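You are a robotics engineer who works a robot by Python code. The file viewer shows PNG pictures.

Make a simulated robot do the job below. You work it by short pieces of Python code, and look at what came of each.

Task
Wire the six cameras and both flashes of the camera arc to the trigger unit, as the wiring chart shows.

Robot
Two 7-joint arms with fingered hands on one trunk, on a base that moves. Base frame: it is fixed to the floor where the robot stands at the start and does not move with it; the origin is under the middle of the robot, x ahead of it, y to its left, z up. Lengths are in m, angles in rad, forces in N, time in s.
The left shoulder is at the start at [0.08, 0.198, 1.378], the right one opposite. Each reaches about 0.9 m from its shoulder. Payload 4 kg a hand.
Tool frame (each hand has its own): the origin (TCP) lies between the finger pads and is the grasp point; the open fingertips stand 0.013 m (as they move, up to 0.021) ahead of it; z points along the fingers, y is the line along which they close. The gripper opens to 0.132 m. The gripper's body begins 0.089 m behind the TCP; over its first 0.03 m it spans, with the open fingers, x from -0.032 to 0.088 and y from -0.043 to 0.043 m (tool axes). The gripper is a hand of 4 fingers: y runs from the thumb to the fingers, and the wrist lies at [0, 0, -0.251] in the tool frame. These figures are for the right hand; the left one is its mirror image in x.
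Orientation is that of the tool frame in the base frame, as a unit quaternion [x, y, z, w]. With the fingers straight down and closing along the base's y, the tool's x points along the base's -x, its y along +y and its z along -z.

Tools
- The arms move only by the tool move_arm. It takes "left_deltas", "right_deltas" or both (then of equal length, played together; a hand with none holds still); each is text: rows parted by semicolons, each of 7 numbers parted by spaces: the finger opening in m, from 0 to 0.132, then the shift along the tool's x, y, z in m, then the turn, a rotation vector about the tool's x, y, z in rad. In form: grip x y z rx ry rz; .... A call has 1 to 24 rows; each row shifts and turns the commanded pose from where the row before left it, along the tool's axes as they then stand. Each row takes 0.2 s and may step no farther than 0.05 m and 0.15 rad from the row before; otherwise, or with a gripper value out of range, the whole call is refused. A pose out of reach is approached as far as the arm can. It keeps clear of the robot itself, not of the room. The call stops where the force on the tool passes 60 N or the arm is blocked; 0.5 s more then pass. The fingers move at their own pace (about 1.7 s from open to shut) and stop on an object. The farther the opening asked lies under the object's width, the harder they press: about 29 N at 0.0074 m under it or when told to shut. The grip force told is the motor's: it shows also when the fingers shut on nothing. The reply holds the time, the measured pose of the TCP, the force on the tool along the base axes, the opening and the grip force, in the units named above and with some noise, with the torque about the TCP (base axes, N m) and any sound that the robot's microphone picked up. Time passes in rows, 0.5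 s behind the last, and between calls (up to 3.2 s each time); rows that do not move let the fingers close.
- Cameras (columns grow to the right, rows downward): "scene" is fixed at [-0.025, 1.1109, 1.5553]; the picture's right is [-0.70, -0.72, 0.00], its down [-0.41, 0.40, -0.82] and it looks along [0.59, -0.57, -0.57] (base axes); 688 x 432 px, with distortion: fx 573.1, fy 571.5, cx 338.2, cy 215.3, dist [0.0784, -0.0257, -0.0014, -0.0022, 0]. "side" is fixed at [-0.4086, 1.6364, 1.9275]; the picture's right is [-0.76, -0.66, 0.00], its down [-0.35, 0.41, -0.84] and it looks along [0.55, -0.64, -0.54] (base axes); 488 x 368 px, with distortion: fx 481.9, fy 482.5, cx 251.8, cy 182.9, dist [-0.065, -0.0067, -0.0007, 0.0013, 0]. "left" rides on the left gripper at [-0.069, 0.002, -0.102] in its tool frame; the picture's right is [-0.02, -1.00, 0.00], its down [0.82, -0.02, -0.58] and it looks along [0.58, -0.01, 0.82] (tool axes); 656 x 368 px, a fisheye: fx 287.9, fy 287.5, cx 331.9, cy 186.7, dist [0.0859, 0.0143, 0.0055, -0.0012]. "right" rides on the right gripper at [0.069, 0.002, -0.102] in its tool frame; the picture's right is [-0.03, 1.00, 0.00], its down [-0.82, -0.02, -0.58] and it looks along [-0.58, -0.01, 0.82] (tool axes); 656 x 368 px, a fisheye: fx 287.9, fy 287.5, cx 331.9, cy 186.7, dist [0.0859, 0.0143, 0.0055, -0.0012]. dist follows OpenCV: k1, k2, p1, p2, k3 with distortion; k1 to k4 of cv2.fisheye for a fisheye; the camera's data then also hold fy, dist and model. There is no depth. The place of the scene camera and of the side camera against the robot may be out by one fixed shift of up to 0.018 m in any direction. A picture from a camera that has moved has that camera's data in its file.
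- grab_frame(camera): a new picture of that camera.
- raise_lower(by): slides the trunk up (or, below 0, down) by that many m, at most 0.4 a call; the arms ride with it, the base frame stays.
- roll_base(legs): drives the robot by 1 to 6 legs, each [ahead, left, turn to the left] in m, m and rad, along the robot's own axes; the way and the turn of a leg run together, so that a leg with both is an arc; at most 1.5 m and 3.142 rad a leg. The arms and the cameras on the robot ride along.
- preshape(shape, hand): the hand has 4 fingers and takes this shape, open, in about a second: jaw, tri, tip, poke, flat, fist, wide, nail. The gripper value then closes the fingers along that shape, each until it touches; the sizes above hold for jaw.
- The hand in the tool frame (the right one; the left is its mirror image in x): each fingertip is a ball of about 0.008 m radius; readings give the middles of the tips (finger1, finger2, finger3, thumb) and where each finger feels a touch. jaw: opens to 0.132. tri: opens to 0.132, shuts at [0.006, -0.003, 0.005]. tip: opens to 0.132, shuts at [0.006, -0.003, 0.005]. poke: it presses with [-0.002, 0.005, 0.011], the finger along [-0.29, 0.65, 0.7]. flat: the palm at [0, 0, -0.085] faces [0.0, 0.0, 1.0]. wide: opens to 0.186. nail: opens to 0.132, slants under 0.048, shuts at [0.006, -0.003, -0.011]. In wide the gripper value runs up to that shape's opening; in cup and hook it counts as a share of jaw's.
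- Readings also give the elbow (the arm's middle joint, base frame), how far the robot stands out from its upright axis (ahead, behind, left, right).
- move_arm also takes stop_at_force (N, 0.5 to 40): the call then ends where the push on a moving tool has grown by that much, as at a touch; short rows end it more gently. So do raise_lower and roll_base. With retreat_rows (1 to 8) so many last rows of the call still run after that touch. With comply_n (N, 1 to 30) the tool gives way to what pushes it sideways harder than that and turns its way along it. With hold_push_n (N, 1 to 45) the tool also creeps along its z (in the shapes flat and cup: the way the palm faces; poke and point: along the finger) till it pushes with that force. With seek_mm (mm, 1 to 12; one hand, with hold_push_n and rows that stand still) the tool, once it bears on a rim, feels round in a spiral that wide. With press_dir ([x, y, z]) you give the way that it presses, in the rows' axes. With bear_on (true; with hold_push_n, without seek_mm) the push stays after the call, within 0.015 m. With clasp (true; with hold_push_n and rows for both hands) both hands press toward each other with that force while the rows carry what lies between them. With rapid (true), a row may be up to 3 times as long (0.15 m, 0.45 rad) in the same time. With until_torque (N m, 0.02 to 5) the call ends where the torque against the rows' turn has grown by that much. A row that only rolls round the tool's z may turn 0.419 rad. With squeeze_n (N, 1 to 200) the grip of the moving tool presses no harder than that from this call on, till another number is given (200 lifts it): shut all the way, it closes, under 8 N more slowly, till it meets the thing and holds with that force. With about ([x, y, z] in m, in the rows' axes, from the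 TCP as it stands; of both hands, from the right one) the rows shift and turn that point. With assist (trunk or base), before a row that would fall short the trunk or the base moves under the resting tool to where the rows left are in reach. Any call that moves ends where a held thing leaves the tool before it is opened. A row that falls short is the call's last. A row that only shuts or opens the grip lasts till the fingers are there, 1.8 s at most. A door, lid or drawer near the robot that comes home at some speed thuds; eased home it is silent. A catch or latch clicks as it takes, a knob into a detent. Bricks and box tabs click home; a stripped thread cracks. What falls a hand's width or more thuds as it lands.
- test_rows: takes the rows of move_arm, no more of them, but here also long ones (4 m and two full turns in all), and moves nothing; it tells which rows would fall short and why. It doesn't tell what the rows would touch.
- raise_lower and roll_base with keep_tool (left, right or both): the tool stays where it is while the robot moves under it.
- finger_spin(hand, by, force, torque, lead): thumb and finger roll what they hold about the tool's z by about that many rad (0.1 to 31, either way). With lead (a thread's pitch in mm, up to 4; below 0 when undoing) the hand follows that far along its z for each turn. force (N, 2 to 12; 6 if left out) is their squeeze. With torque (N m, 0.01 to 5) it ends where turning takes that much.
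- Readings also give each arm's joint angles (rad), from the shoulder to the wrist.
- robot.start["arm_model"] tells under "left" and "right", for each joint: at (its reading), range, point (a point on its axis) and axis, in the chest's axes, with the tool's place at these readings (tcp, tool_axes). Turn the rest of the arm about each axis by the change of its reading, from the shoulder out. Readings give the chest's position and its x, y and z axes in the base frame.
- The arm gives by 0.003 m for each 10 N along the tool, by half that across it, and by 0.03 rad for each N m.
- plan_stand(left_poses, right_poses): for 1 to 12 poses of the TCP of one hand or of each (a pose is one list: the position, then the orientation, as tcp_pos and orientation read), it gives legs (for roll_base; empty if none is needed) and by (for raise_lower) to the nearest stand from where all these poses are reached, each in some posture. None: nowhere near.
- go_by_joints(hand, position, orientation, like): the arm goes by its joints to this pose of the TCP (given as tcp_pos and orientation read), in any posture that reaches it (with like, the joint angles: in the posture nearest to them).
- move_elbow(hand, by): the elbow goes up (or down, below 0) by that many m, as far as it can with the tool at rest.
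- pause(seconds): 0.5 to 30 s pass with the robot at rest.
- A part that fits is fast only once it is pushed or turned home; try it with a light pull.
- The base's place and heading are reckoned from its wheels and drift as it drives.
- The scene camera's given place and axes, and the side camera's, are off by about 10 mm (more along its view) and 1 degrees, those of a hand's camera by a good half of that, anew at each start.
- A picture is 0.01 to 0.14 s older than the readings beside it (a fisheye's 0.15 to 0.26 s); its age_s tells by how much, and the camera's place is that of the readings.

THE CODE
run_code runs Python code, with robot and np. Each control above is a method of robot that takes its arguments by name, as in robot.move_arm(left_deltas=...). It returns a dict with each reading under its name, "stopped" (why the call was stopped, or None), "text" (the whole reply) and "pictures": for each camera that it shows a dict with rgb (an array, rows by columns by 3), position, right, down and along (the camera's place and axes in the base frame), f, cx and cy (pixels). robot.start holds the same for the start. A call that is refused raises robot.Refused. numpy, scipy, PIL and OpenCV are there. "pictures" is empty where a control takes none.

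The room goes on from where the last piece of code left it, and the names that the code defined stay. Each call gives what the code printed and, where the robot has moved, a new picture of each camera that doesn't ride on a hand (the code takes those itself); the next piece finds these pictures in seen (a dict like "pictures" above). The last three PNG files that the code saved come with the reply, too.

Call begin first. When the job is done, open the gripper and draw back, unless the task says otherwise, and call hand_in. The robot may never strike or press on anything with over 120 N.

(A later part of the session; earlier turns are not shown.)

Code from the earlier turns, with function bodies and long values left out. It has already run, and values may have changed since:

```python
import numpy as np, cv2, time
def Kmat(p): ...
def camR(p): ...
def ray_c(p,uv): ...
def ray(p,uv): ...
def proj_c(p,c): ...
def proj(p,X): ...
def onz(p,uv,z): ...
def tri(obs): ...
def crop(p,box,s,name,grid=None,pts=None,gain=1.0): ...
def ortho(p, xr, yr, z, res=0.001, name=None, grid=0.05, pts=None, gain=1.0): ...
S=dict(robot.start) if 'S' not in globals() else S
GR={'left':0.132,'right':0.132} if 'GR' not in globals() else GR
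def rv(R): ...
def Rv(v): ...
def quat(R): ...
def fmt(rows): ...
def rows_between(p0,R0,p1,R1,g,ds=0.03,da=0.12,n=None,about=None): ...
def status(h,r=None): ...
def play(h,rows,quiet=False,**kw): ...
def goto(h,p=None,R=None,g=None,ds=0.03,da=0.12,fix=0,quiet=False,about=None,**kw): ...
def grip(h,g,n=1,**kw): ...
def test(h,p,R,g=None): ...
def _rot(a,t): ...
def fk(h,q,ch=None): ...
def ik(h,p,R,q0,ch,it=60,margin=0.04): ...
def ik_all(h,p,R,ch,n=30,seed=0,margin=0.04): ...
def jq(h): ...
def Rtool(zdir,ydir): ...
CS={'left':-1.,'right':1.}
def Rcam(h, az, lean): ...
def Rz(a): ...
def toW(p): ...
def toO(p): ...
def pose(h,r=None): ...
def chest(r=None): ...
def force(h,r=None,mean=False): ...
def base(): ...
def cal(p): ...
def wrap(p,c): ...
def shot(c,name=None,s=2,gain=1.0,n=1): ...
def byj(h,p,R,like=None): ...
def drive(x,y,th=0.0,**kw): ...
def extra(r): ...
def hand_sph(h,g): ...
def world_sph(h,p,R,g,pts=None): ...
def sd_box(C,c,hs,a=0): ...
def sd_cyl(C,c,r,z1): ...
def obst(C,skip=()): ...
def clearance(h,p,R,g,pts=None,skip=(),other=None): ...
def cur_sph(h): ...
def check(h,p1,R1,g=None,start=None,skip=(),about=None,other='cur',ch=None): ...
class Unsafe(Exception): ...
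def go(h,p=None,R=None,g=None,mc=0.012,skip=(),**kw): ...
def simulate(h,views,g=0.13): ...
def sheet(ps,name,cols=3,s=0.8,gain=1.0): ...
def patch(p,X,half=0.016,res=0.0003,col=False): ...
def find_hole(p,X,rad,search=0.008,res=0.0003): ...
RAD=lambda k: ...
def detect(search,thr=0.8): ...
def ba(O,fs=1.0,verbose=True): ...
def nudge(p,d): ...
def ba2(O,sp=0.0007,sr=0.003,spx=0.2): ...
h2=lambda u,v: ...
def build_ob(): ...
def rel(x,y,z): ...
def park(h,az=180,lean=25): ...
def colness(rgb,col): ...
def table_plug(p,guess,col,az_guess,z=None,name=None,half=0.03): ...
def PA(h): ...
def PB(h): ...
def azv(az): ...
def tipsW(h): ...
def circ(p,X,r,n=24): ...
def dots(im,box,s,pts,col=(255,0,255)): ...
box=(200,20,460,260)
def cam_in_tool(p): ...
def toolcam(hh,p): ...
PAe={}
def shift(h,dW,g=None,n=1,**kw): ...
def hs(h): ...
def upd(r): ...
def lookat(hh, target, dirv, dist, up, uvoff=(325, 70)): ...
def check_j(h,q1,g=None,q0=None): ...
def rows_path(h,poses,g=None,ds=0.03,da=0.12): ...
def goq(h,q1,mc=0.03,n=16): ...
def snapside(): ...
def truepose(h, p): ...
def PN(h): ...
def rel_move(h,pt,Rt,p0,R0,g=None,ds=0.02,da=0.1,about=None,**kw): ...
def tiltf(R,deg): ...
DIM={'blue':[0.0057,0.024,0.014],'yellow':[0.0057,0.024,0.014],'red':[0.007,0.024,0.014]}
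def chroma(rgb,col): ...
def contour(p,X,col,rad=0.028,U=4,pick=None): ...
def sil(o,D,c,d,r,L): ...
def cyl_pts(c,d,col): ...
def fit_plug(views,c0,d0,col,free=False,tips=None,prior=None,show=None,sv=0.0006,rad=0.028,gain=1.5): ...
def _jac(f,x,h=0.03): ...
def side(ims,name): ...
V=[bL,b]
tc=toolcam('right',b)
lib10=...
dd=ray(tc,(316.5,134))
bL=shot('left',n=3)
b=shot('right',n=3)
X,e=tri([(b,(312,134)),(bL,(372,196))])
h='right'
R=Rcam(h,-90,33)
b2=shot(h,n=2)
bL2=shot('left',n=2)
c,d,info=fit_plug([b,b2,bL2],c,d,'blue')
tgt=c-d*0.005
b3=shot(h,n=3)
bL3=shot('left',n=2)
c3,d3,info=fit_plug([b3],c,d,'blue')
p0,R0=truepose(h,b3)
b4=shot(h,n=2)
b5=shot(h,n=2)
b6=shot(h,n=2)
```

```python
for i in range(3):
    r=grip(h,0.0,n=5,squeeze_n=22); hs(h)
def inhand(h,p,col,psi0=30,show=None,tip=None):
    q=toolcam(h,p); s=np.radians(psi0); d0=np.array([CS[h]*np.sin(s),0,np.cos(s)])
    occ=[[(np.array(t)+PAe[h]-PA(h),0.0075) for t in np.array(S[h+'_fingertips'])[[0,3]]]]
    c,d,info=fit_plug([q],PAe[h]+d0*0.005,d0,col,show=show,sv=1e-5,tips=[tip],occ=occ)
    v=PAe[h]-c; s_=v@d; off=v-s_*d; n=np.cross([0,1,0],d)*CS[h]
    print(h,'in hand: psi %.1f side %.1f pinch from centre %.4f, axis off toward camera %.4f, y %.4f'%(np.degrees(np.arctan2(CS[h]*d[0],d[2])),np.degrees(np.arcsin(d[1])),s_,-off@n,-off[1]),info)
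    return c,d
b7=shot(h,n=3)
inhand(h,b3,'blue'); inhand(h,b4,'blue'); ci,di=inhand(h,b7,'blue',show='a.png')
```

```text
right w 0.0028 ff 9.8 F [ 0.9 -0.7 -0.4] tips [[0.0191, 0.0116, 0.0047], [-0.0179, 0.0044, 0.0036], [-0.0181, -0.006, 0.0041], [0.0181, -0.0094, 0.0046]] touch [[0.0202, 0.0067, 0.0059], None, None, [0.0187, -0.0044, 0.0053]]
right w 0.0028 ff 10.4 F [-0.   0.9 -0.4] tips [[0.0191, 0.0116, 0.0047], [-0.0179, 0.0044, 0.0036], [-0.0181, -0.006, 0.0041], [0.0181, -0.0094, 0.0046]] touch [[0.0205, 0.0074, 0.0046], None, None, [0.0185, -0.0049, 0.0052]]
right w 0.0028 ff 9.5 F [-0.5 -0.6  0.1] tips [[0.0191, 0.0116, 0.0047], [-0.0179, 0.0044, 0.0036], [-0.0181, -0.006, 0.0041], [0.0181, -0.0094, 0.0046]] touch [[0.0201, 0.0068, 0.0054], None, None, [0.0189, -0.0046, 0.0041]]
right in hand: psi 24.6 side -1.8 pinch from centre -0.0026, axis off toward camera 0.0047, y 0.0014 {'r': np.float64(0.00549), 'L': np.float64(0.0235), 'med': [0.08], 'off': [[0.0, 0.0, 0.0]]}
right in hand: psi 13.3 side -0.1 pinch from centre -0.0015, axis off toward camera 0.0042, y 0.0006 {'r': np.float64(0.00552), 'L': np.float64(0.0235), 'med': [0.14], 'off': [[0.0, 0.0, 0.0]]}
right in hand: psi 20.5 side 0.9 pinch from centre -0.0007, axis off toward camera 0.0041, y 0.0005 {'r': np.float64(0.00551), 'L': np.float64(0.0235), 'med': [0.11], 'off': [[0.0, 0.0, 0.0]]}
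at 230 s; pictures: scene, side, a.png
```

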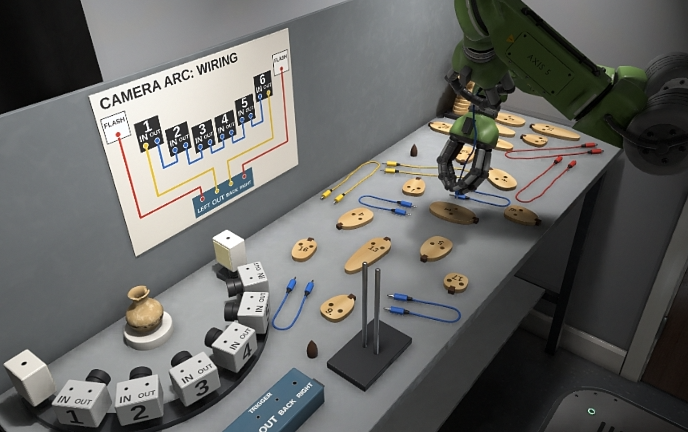

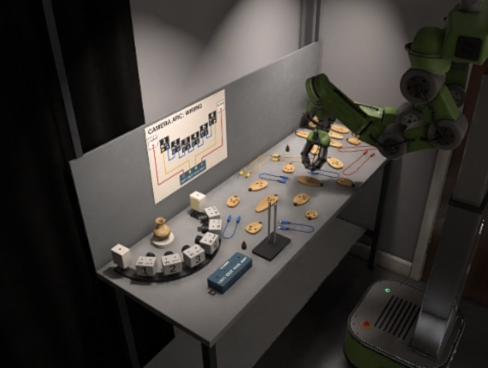

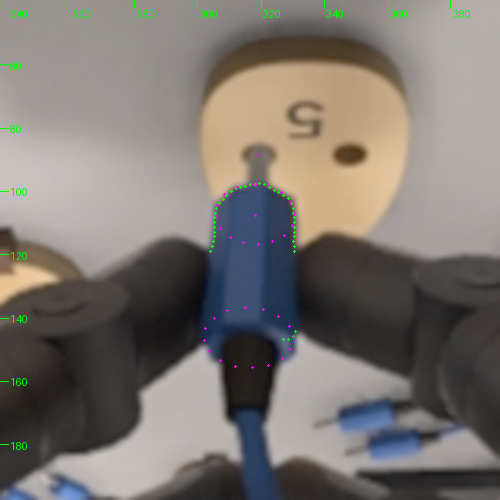

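```python
lib11 = r'''
CL={'blue':0.20,'yellow':0.38,'red':0.50}
if 'HOLD' not in globals(): HOLD={'left':None,'right':None}; COL=['blue']; ANCH=[None]
def exit_pt(h,p,R):
    # where the lead leaves the hand, and how much lead is used up to there
    if HOLD[h]=='jaw': return p+R@(PB(h)+[0,0,-0.006]),0.035
    if HOLD[h]=='nail': return p+R@(PN(h)+[-CS[h]*0.02,0,0]),0.003
    return None,0
def slack(P):
    e=[exit_pt(h,*P[h]) for h in ('left','right')]; e=[x for x in e if x[0] is not None]
    if ANCH[0] is not None: e.append((ANCH[0]+[0,0,0.04],0.008))
    if len(e)<2: return 9
    return CL[COL[0]]-e[0][1]-e[1][1]-np.linalg.norm(e[0][0]-e[1][0])
def interp(p0,R0,p1,R1,s,a):
    R=R0@Rv(rv(R0.T@R1)*s); return (p0+R0@a)*(1-s)+(p1+R1@a)*s-R@a,R
def check2(T,start=None,ch=None,skip=()):
    ch=ch or chest(); H=('left','right')
    st=start or {h:(*pose(h),jq(h)) for h in H}; T={h:T.get(h,st[h][:2]) for h in H}
    n=max(2,*[int(np.linalg.norm(T[h][0]-st[h][0])/0.015) for h in H],*[int(np.linalg.norm(rv(st[h][1].T@T[h][1]))/0.08) for h in H])
    q={h:st[h][2] for h in H}; best=(9,''); em=0; sl=9
    for i in range(1,n+1):
        P={h:interp(*st[h][:2],*T[h],i/n,PAe[h]) for h in H}; pts={}
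        for h in H:
            q[h],e=ik(h,*P[h],q[h],ch,margin=0.0); em=max(em,e); pts[h]=fk(h,q[h],ch)[2]
        oth=world_sph('right',*P['right'],GR['right'],pts['right'])
        for c in (clearance('left',*P['left'],GR['left'],pts['left'],skip,oth),clearance('right',*P['right'],GR['right'],pts['right'],skip)):
            if c[0]<best[0]: best=c
        sl=min(sl,slack(P))
    return round(best[0],4),best[1],round(em,4),round(sl,4),{h:(*T[h],q[h]) for h in H}
def at(h,X,R,pt=None): return (np.array(X,float)-R@(PAe[h] if pt is None else pt),R)
def dual(T,mc=0.012,ms=0.01,ds=0.015,da=0.08,skip=(),**kw):
    c,k,e,sl,end=check2(T,skip=skip)
    if c<mc or e>0.003 or sl<ms: raise Unsafe('clear %.4f %s ik %.4f slack %.3f q %s %s'%(c,k,e,sl,end['left'][2].round(2),end['right'][2].round(2)))
    st={h:pose(h) for h in T}
    n=max(1,*[int(np.ceil((np.linalg.norm(T[h][0]-st[h][0]))/ds)) for h in T],*[int(np.ceil(np.linalg.norm(rv(st[h][1].T@T[h][1]))/da)) for h in T])
    rows={h:rows_between(*st[h],*T[h],GR[h],n=n,about=PAe[h]) for h in T}
    for i in range(0,n,24):
        r=upd(robot.move_arm(**{h+'_deltas':fmt(rows[h][i:i+24]) for h in T},**kw)); extra(r)
        if r['stopped']: raise Unsafe('stopped: '+r['stopped'])
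    err={h:round(float(np.linalg.norm(pose(h)[0]-T[h][0])),4) for h in T}
    print('dual ok clear %.3f %s slack %.3f'%(c,k,sl),err,'ff',S['left_finger_force'],S['right_finger_force'])
    if max(err.values())>0.008: raise Unsafe('fell short')
    return r
'''
open('lib11.py','w').write(lib11); exec(lib11)
HOLD['left']='nail'; HOLD['right']='jaw'
Rl=pose('left')[1]; Rr=pose('right')[1]
T1={'left':at('left',[0.53,0.25,1.06],Rl,PN('left')),'right':at('right',[0.535,0.13,1.0],Rr)}
T2={'left':at('left',[0.53,0.21,1.0],Rcam('left',-90,-35),PN('left')),'right':at('right',[0.535,0.11,1.12],Rcam('right',-90,38))}
x=check2(T1); print(x[:4]); x=check2(T2,start=x[4]); print(x[:4])
```

```text
(np.float64(0.026), 'other', np.float64(0.0001), np.float64(-0.012))
(np.float64(0.0554), 'other', np.float64(0.0), np.float64(-0.0212))
at 230 s; pictures: none, as the robot has not moved
```

```python
dual({'left':at('left',[0.525,0.20,1.10],Rl,PN('left'))},ms=-0.03)
dual(T1); dual(T2)
upd(robot.pause(seconds=0.5))
b=shot('right',n=2); bL=shot('left',n=2)
side([crop(bL,(200,0,560,368),2,None,grid=20,gain=1.4),crop(b,(140,0,500,368),2,None,grid=20,gain=1.4)],'a.png')
crop(shot('scene'),(400,60,600,260),4,'b.png',gain=1.5)
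```

```text
dual ok clear 0.029 other slack -0.018 {'left': 0.001} ff 12.5 10.1
dual ok clear 0.057 other slack 0.036 {'left': 0.0018, 'right': 0.0009} ff 12.3 10.1
Traceback (most recent call last):
  File "code41", line 2, in <module>
    dual(T1); dual(T2)
              ~~~~^^^^
Unsafe: clear 0.0556 other ik 0.0000 slack -0.021 q [ 0.25 -0.31  1.23  0.8   1.47 -2.32  0.73] [-0.25 -0.17  1.24  1.08  1.58 -2.39 -1.68]
at 234 s; pictures: scene, side
```

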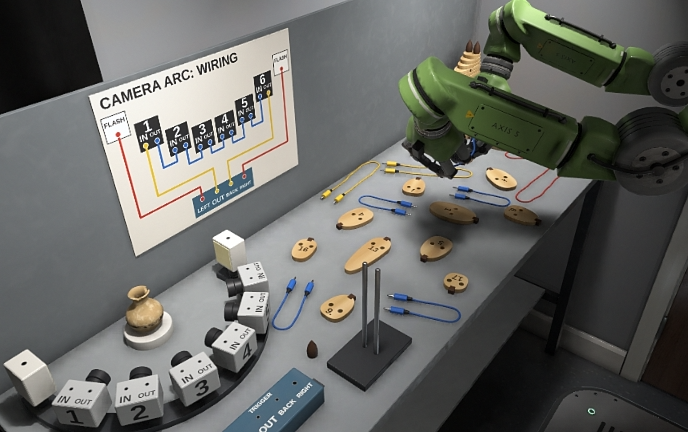

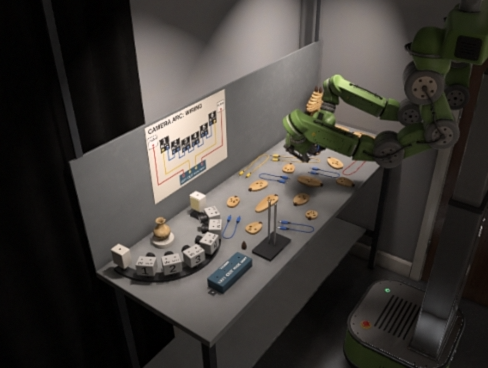

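```python
dual({'left':at('left',[0.53,0.20,1.03],Rcam('left',-90,-35),PN('left')),'right':at('right',[0.535,0.11,1.08],Rcam('right',-90,38))})
upd(robot.pause(seconds=0.5))
b=shot('right',n=2); bL=shot('left',n=2)
side([crop(bL,(200,0,560,368),2,None,grid=20,gain=1.4),crop(b,(140,0,500,368),2,None,grid=20,gain=1.4)],'a.png')
crop(shot('side'),(260,80,380,200),7,'b.png',gain=1.8)
```

```text
dual ok clear 0.053 other slack 0.041 {'left': 0.0013, 'right': 0.0012} ff 12.3 10.5
at 236 s; pictures: scene, side, a.png, b.png
```

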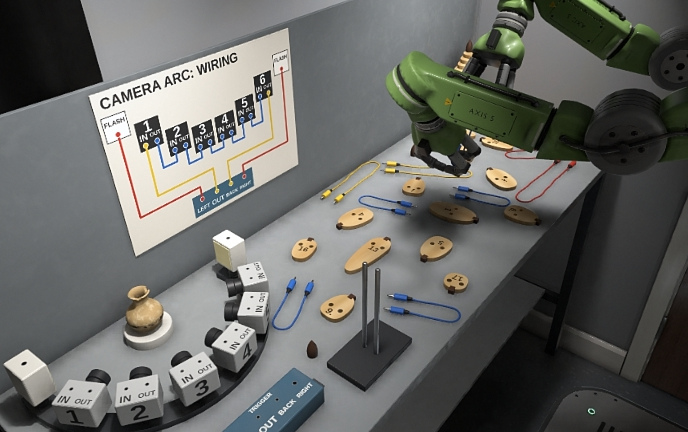

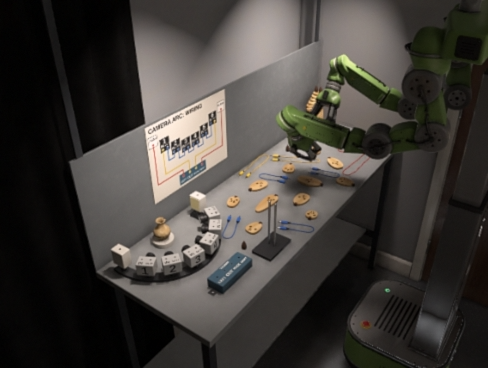

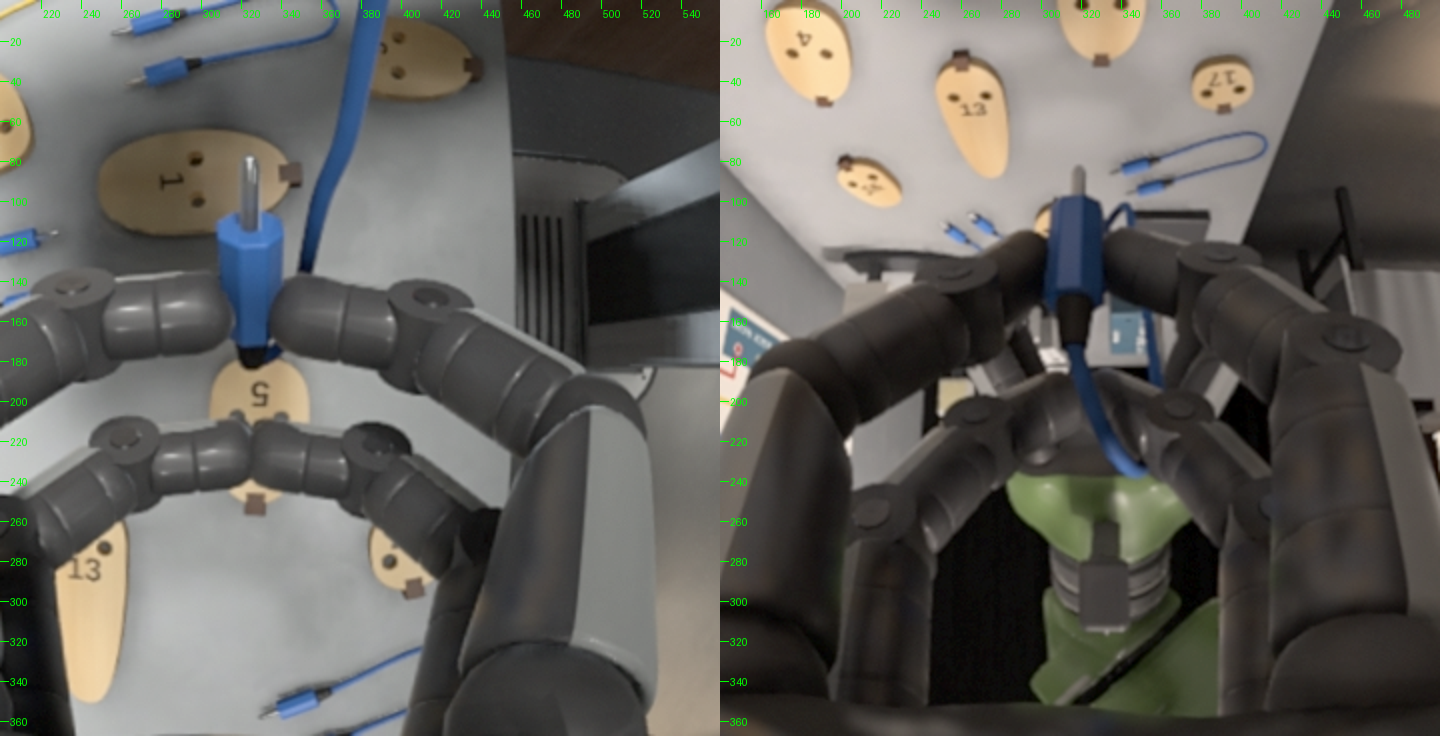

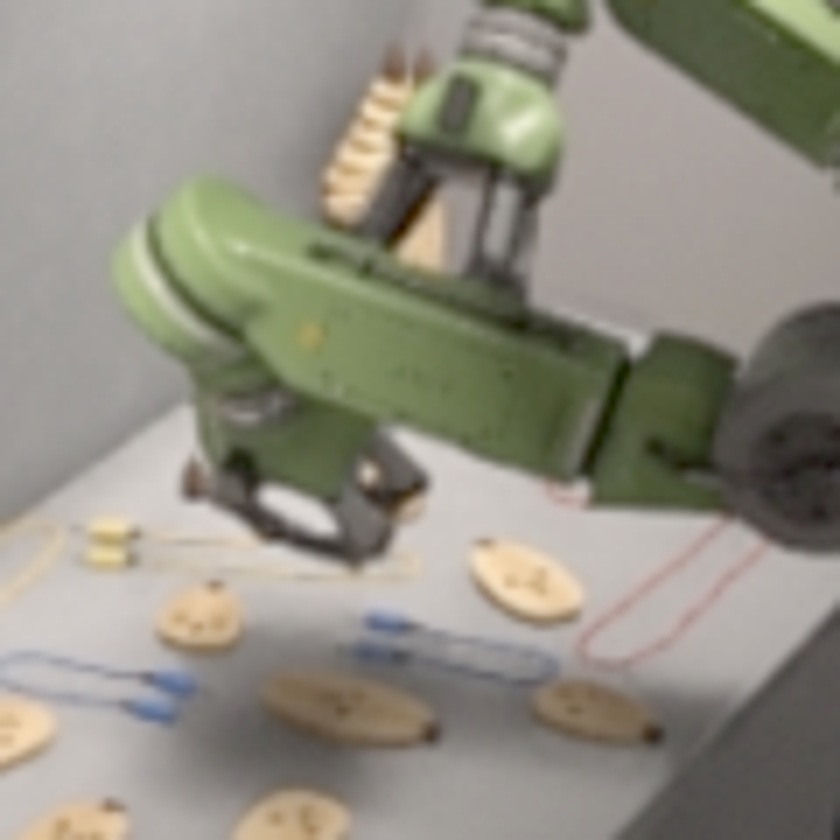

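```python
dual({'left':at('left',[0.525,0.175,1.0],Rcam('left',-90,-35),PN('left')),'right':at('right',[0.535,0.11,1.09],Rcam('right',-90,38))},ms=0.0)
grip('left',0.02); grip('left',0.05); HOLD['left']=None
p,R=pose('left'); go('left',p-R[:,2]*0.06+[0,0.02,0])
upd(robot.pause(seconds=1.5)); hs('right')
b=shot('right',n=2); bL=shot('left',n=2)
side([crop(bL,(200,0,560,368),2,None,grid=20,gain=1.4),crop(b,(140,0,500,368),2,None,grid=20,gain=1.4)],'a.png')
```

```text
dual ok clear 0.018 other slack 0.021 {'left': 0.001, 'right': 0.001} ff 11.9 20.9
   >> stopped in row 1 (right hand): the held thing left the tool; the commanded pose is now the measured one
STOPPED stopped in row 1 (right hand): the held thing left the tool; the commanded pose is now the measured one
left err [-0.0019 -0.0004 -0.0007] ang 0.002 F [-0.3, -0.7, -0.5] w 0.05
right w 0.0015 ff 22.1 F [ 0.3  0.5 -0.3] tips [[0.0178, 0.0057, 0.0029], [-0.0179, 0.0044, 0.0036], [-0.0183, -0.0046, 0.0042], [0.0185, -0.004, 0.0028]] touch None
at 242 s; pictures: scene, side, a.png
```

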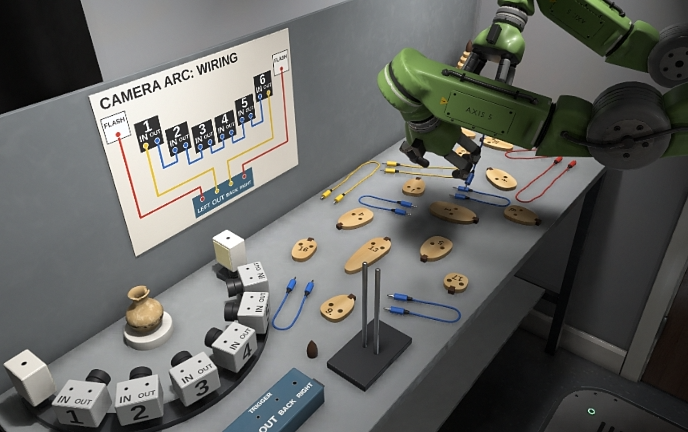

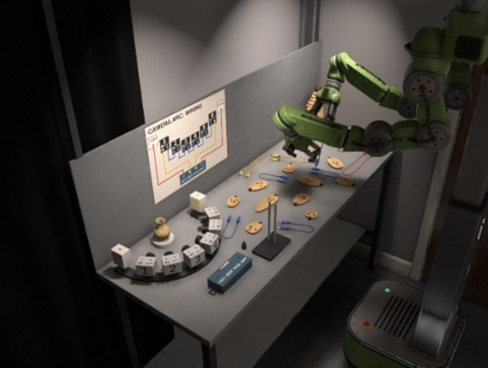

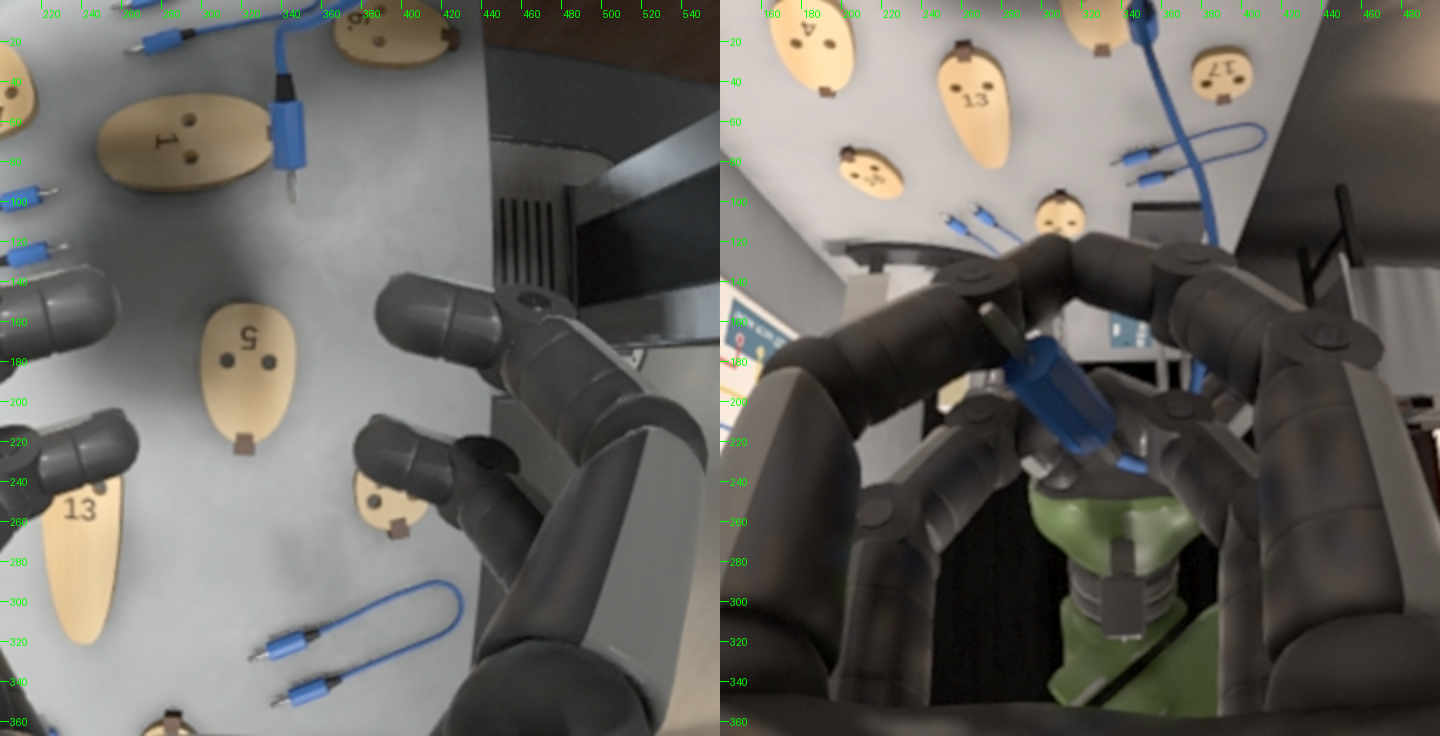

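```python
X,e=tri([(bL,(344,66)),(b,(352,8))]); print(X,e)
V=[bL]
h='left'
upd(robot.preshape(shape='jaw',hand='left')); GR['left']=0.132; grip('left',0.03)
go(h,*at(h,[0.52,0.30,1.0],Rcam(h,-90,-10)),quiet=True)
go(h,*at(h,[0.52,0.30,1.0],Rcam(h,-180,10)),quiet=True)
go(h,*at(h,X+azv(135)*0.085+[0,0,0.01],Rcam(h,135,35)),quiet=True); upd(robot.pause(seconds=0.5)); V.append(shot(h,n=3))
go(h,*at(h,X+azv(90)*0.085+[0,0,0.01],Rcam(h,90,35)),quiet=True); upd(robot.pause(seconds=0.5)); V.append(shot(h,n=3))
go(h,*at(h,X+azv(65)*0.085+[0,0,0.01],Rcam(h,65,35)),quiet=True); upd(robot.pause(seconds=0.5)); V.append(shot(h,n=3))
c,d,info=fit_plug(V,X,[0,0,-1],'blue',show='a.png',free=True); print(c,d,info,jq(h))
crop(V[-2],(140,0,500,368),3,'b.png',grid=20,gain=1.5)
```

```text
[0.5134 0.1548 0.9572] [0.24, 0.22]
[0.5164 0.1577 0.9573] [-0.0533  0.8399 -0.5401] {'r': np.float64(0.00568), 'L': np.float64(0.02146), 'med': [0.44, 0.39, 0.18, 0.17], 'off': [[2.4, 0.9, -0.5], [-1.2, -0.4, -1.1], [-0.2, -0.2, 0.6], [-0.3, -0.4, 1.3]]} [ 0.187  0.126  0.747  0.843  1.77  -2.786 -2.377]
at 256 s; pictures: scene, side, a.png, b.png
```

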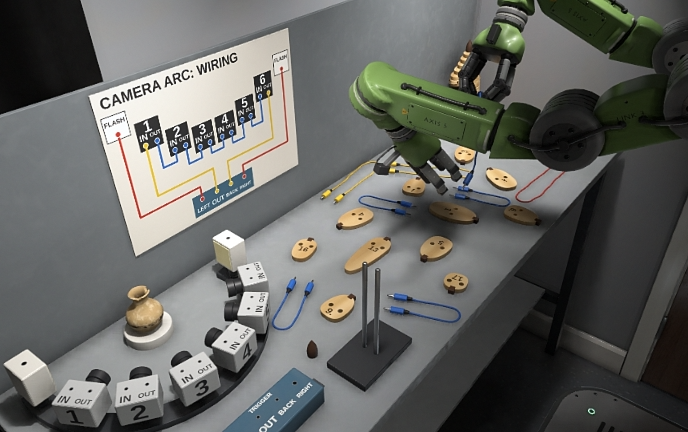

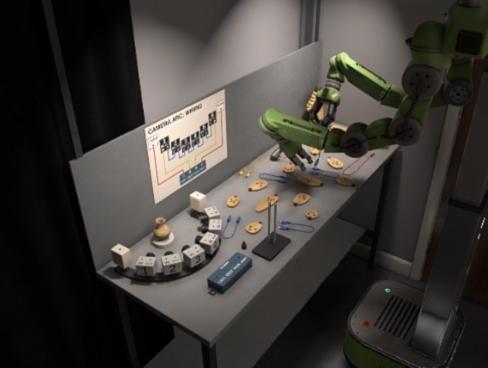

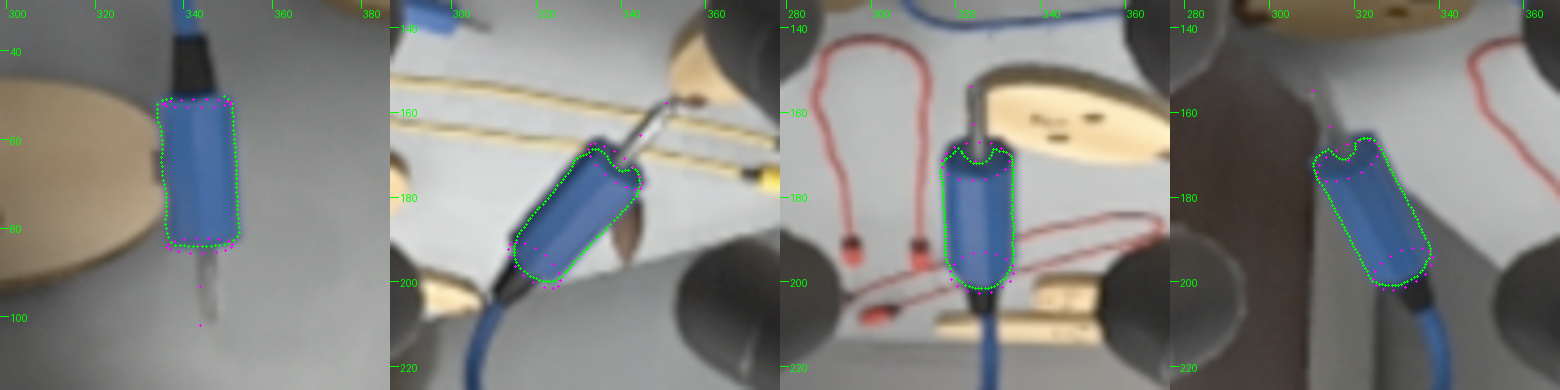

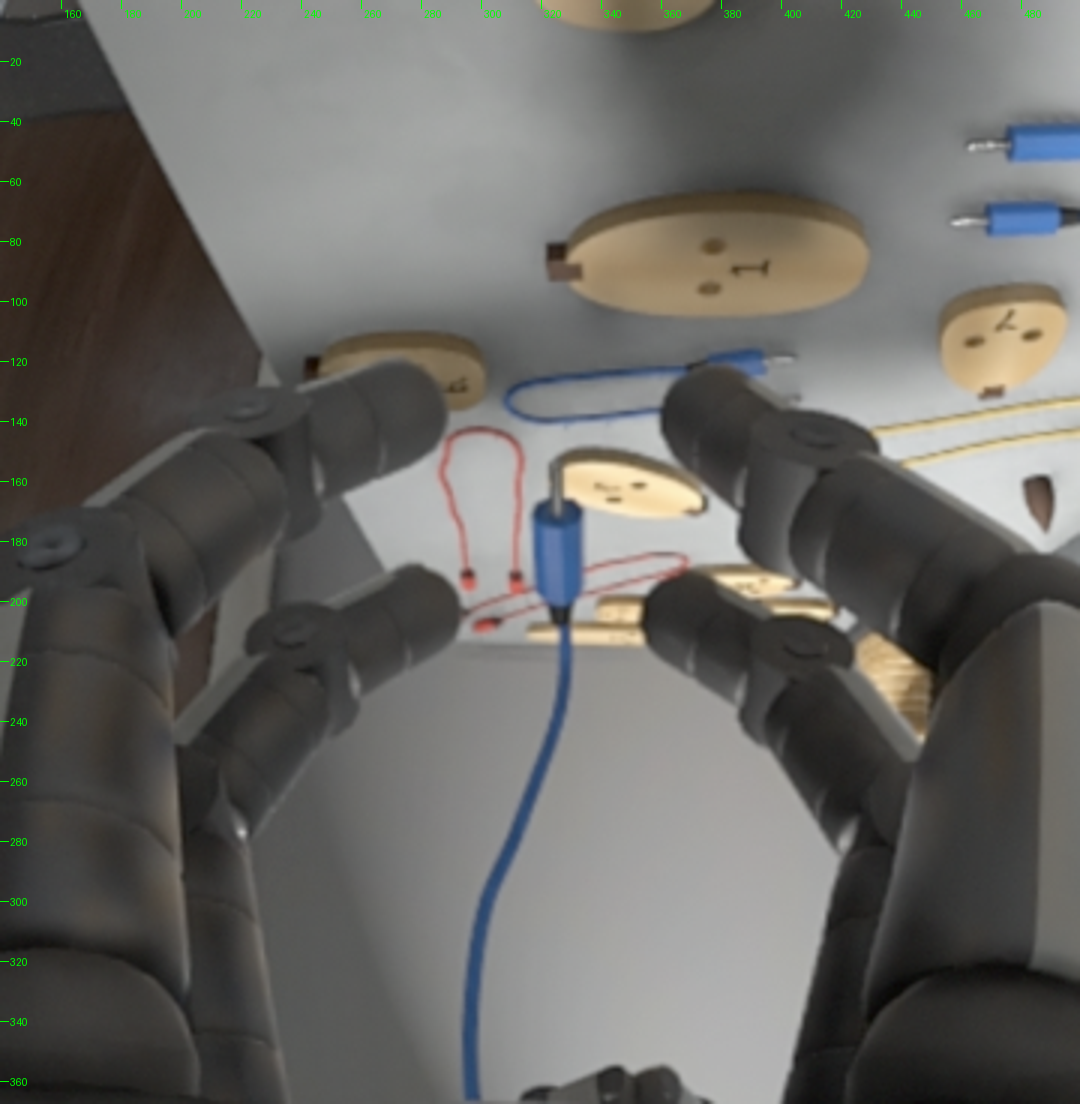

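```python
lib12 = r'''
def hand_sph(h,g,shape=None):
    shape=shape or SHP[h]
    s=CS[h]; g=max(g,0.008); o=g/2+0.008; f=min(g/0.132,1.); L=[]
    for x in (-0.018,0.018):
        for sy in (-1,1):
            if shape=='nail' and g<0.05: k=[[o,-0.011],[o+0.021,-0.016],[0.054+(o-0.012)*0.7,-0.044],[0.033,-0.087]]
            else: k=[[o,0.005],[0.026+f*0.047,-0.0115-0.004*f],[0.043+f*0.025,-0.043-0.004*f],[0.033,-0.087]]
            k=[np.array([x,sy*a,b]) for a,b in k]
            L+=[[*k[0],0.009],[*(k[0]+k[1])/2,0.0085],[*k[1],0.0105],[*(k[1]+k[2])/2,0.0105],[*k[2],0.013],[*(2*k[2]+k[3])/3,0.013],[*(k[2]+2*k[3])/3,0.013]]
    for x in (-0.012,0.012):
        for y in (-0.024,0,0.024):
            for z in (-0.108,-0.125): L.append([x,y,z,0.025])
    L+=[[s*0.076,0,-0.112,0.018],[s*0.05,0,-0.125,0.016],[s*0.065,0,-0.14,0.018]]
    L+=[[0,0,z,0.037] for z in (-0.15,-0.18,-0.21)]+[[0,0,-0.251,0.05]]
    return np.array(L)
if 'SHP' not in globals(): SHP={'left':'jaw','right':'jaw'}
def shape(h,s,g):
    if S[h+'_shape']!=s: upd(robot.preshape(shape=s,hand=h)); GR[h]=0.132
    SHP[h]=s; grip(h,g); grip(h,g,n=2)
def PG(h): return PN(h) if SHP[h]=='nail' else PAe[h]
def Rgrasp(h,d,cdir,psi):
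    # tool orientation with the plug axis d at psi (deg) toward the camera side; cdir: rough direction of the camera side
    d=np.array(d,float); d/=np.linalg.norm(d); n=np.array(cdir,float); n-=d*(n@d); n/=np.linalg.norm(n); s=np.radians(psi)
    z=d*np.cos(s)-n*np.sin(s); cs=d*np.sin(s)+n*np.cos(s); x=CS[h]*cs
    return np.array([x,np.cross(z,x),z]).T
def held(h):
    t=S.get(h+'_touch'); tp=np.array(S[h+'_fingertips'])
    return t is not None and t[0] is not None and t[3] is not None and tp[0,1]-tp[3,1]>0.0165
'''
open('lib12.py','w').write(lib12); exec(lib12)
h='left'; HOLD['right']=None
go(h,*at(h,X+azv(90)*0.12+[0,0,0.02],Rcam(h,90,35)),quiet=True)
shape(h,'nail',0.03)
c,d,info=fit_plug(V[1:],c,d,'blue'); print(c,d,info)
R=Rgrasp(h,d,[0,0,1],100); print(R[:,2]); tgt=c-d*0.003
print(check(h,*at(h,tgt,R,PN(h)))[:3])
go(h,*at(h,tgt-R[:,2]*0.04,R,PN(h)))
upd(robot.pause(seconds=0.5)); a=shot(h,n=3)
c,d,info=fit_plug(V[1:]+[a],c,d,'blue',show='a.png'); print(c,d,info); tgt=c-d*0.003
rel_move(h,*at(h,tgt-R[:,2]*0.001,R,PN(h)),*truepose(h,a),ds=0.005)
upd(robot.pause(seconds=0.5)); a2=shot(h,n=3); b=shot('right',n=2)
side([crop(a2,(200,20,460,300),3,None,grid=20,gain=1.5),crop(b,(220,0,480,280),3,None,grid=20,gain=1.5)],'b.png')
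```

```text
[0.5173 0.159  0.9571] [-0.0299  0.8681 -0.4956] {'r': np.float64(0.00556), 'L': np.float64(0.02344), 'med': [0.35, 0.32, 0.18], 'off': [[-0.3, 0.5, -0.9], [0.7, 0.1, 0.0], [0.2, -0.5, 1.0]]}
[ 0.022  -0.6385 -0.7693]
(np.float64(0.04814162499206959), 'other', np.float64(3.815590090970428e-06))
left err [-0.0006 -0.0008 -0.0003] ang 0.007 F [0.2, -0.3, 0.2] w 0.0291
[0.5168 0.1593 0.957 ] [-0.0287  0.8779 -0.478 ] {'r': np.float64(0.0056), 'L': np.float64(0.02343), 'med': [0.41, 0.22, 0.19, 0.32], 'off': [[-0.4, 0.4, -1.1], [0.2, 0.0, 0.1], [-0.4, -0.2, 1.0], [1.4, -0.1, 0.3]]}
at 266 s; pictures: scene, side, a.png, b.png
```

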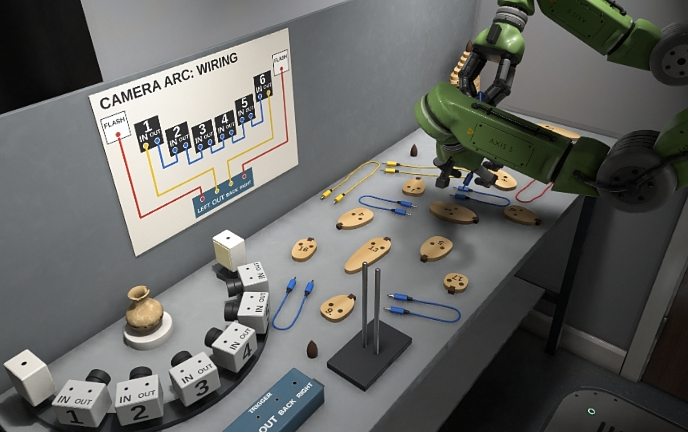

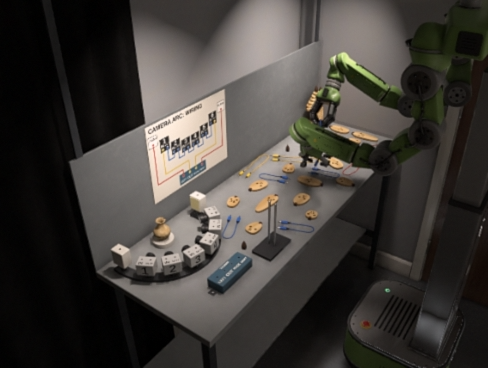

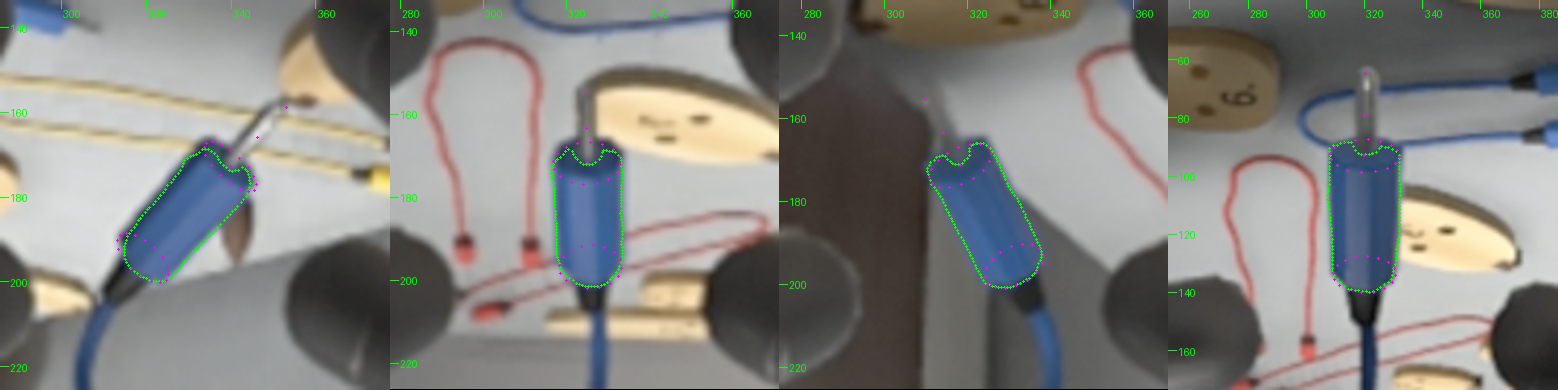

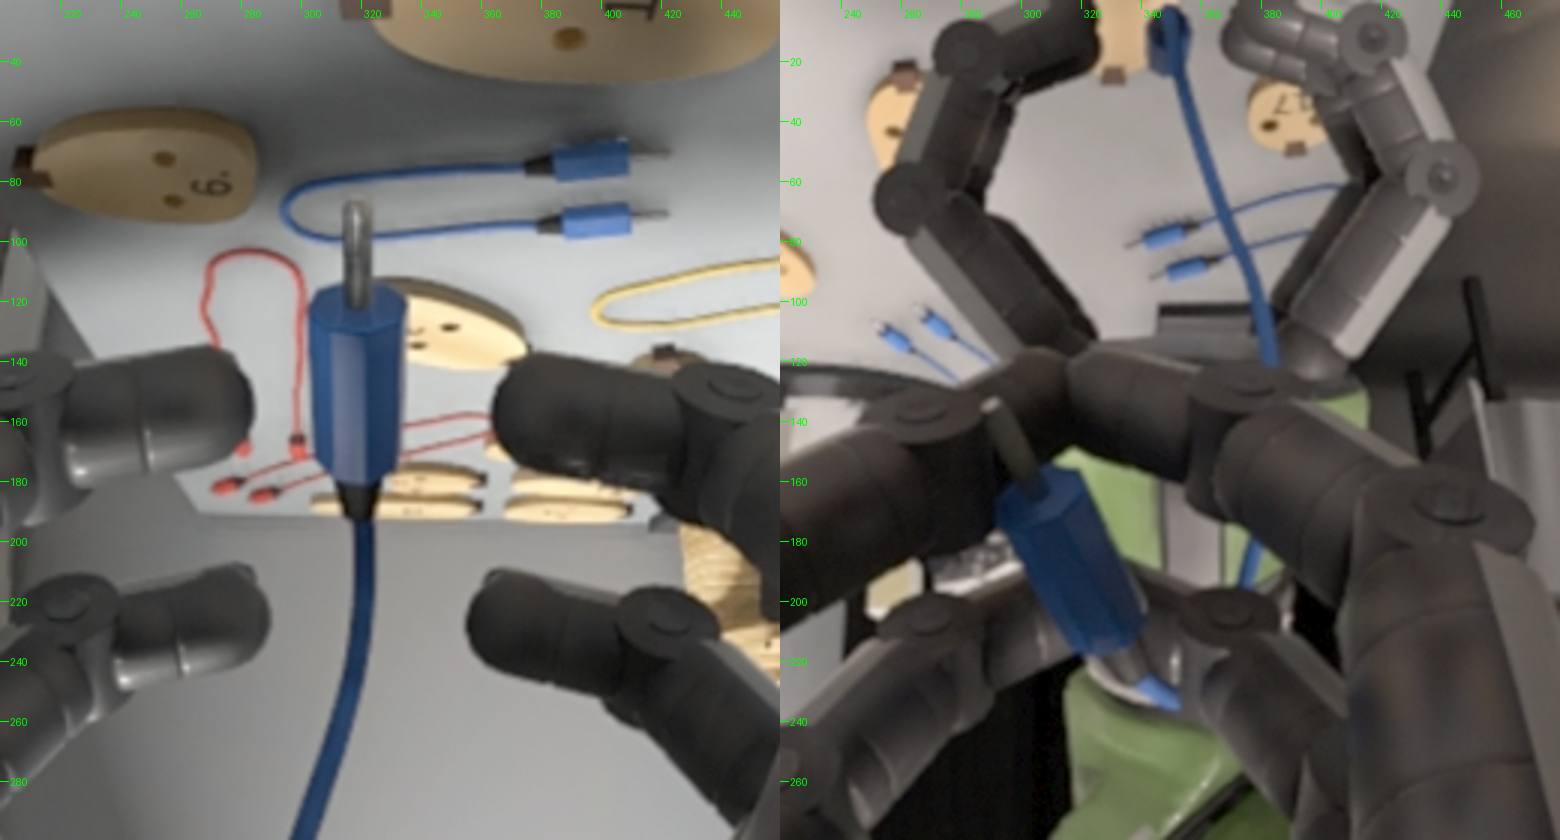

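```python
p,R=pose(h); shift(h,R[:,0]*0.0015+R[:,1]*0.001)
grip(h,0.0,n=1,squeeze_n=5); grip(h,0.0,n=3); hs(h); a3=shot(h,n=2)
grip(h,0.0,n=4,squeeze_n=12); hs(h); a4=shot(h,n=2); print(held(h))
side([crop(q,(240,50,410,290),3.5,None,grid=20,gain=1.6) for q in (a3,a4)],'a.png')
```

```text
left w 0.0027 ff 4.5 F [0.  0.2 0.1] tips [[-0.018, 0.0103, -0.0111], [0.019, 0.006, -0.0094], [0.0177, -0.0043, -0.0098], [-0.0181, -0.0132, -0.011]] touch [[-0.0181, 0.004, -0.0113], None, None, [-0.0198, -0.007, -0.0111]]
left w 0.0015 ff 12.0 F [0.2 0.6 0.3] tips [[-0.0185, 0.0101, -0.0103], [0.0177, 0.0049, -0.0113], [0.0183, -0.004, -0.0105], [-0.0183, -0.0119, -0.0105]] touch [[-0.0179, 0.005, -0.0113], None, None, [-0.0197, -0.0063, -0.0111]]
True
at 270 s; pictures: scene, side, a.png
```

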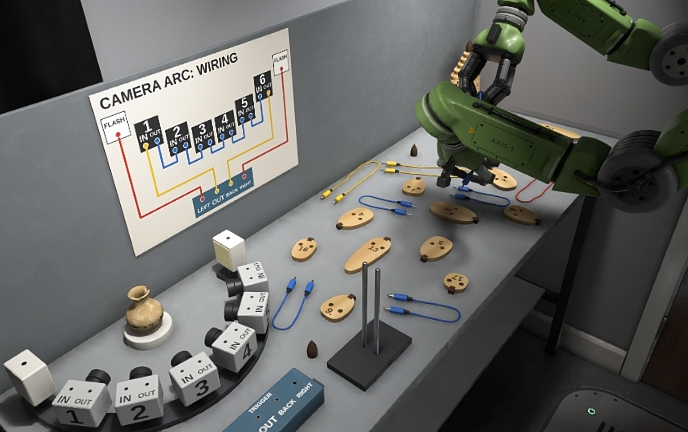

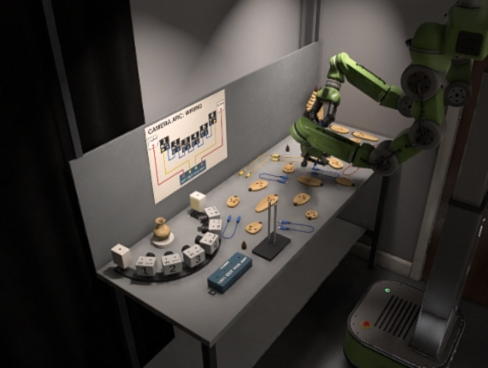

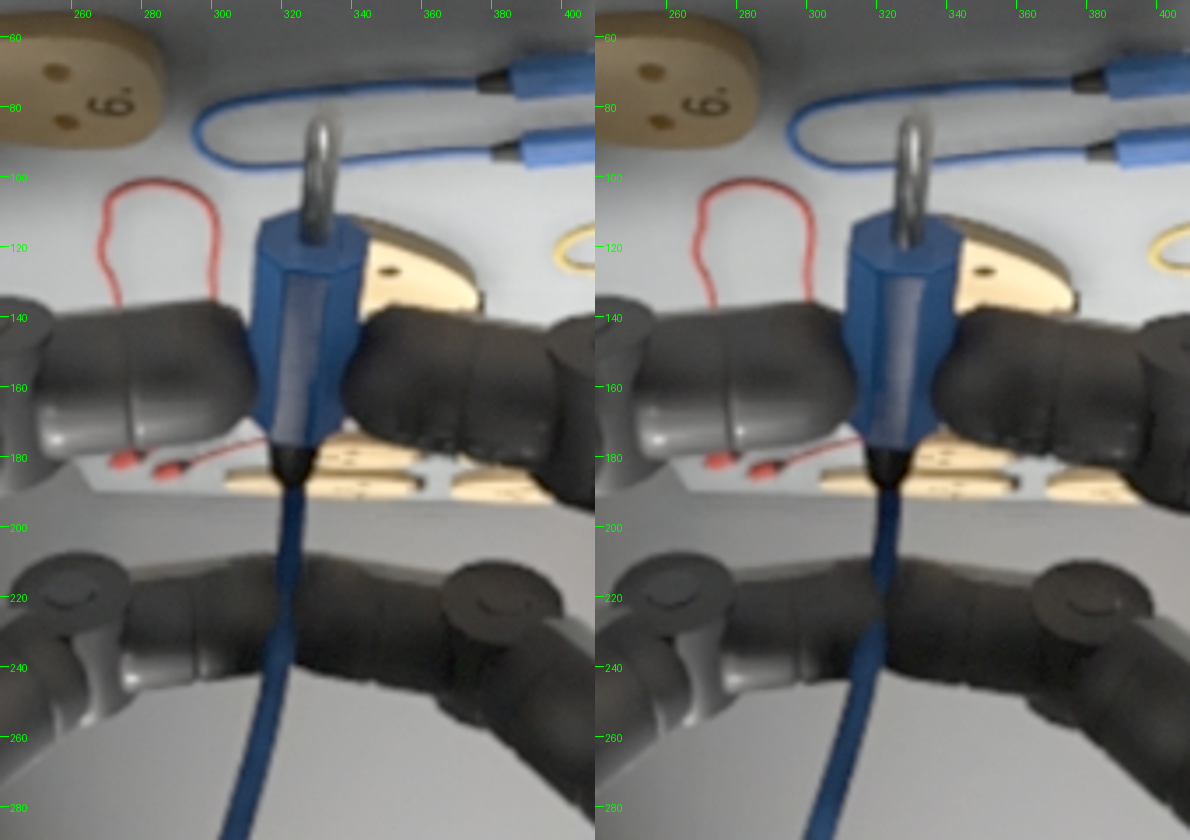

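```python
HOLD['left']='nail'; HOLD['right']='jaw'
Rl=pose('left')[1]; Rr=pose('right')[1]
dual({'left':at('left',[0.52,0.24,1.03],Rl,PN('left')),'right':at('right',[0.535,0.11,1.04],Rr)},ms=-0.005)
dual({'left':at('left',[0.52,0.20,1.12],Rl,PN('left')),'right':at('right',[0.535,0.11,1.0],Rr)},ms=-0.005)
grip('right',0.03); grip('right',0.06); HOLD['right']=None
p,R=pose('right'); go('right',p-R[:,2]*0.03+[0,-0.05,0],ds=0.01)
upd(robot.pause(seconds=1.5)); hs('left')
b=shot('right',n=2); bL=shot('left',n=2)
side([crop(bL,(200,0,560,368),2,None,grid=20,gain=1.4),crop(b,(140,0,500,368),2,None,grid=20,gain=1.4)],'a.png')
```

```text
dual ok clear 0.044 other slack 0.033 {'left': 0.0014, 'right': 0.0019} ff 11.9 21.8
dual ok clear 0.051 other slack 0.044 {'left': 0.0021, 'right': 0.0013} ff 11.7 21.9
right err [-0.0016  0.0005  0.0006] ang 0.000 F [0.5, 0.4, 0.1] w 0.0597
left w 0.0015 ff 12.0 F [-0.3  0.5  0.2] tips [[-0.0185, 0.0101, -0.0103], [0.0177, 0.0049, -0.0113], [0.0183, -0.004, -0.0105], [-0.0183, -0.0119, -0.0105]] touch [[-0.0177, 0.0042, -0.011], None, None, [-0.019, -0.0072, -0.0105]]
at 279 s; pictures: scene, side, a.png
```

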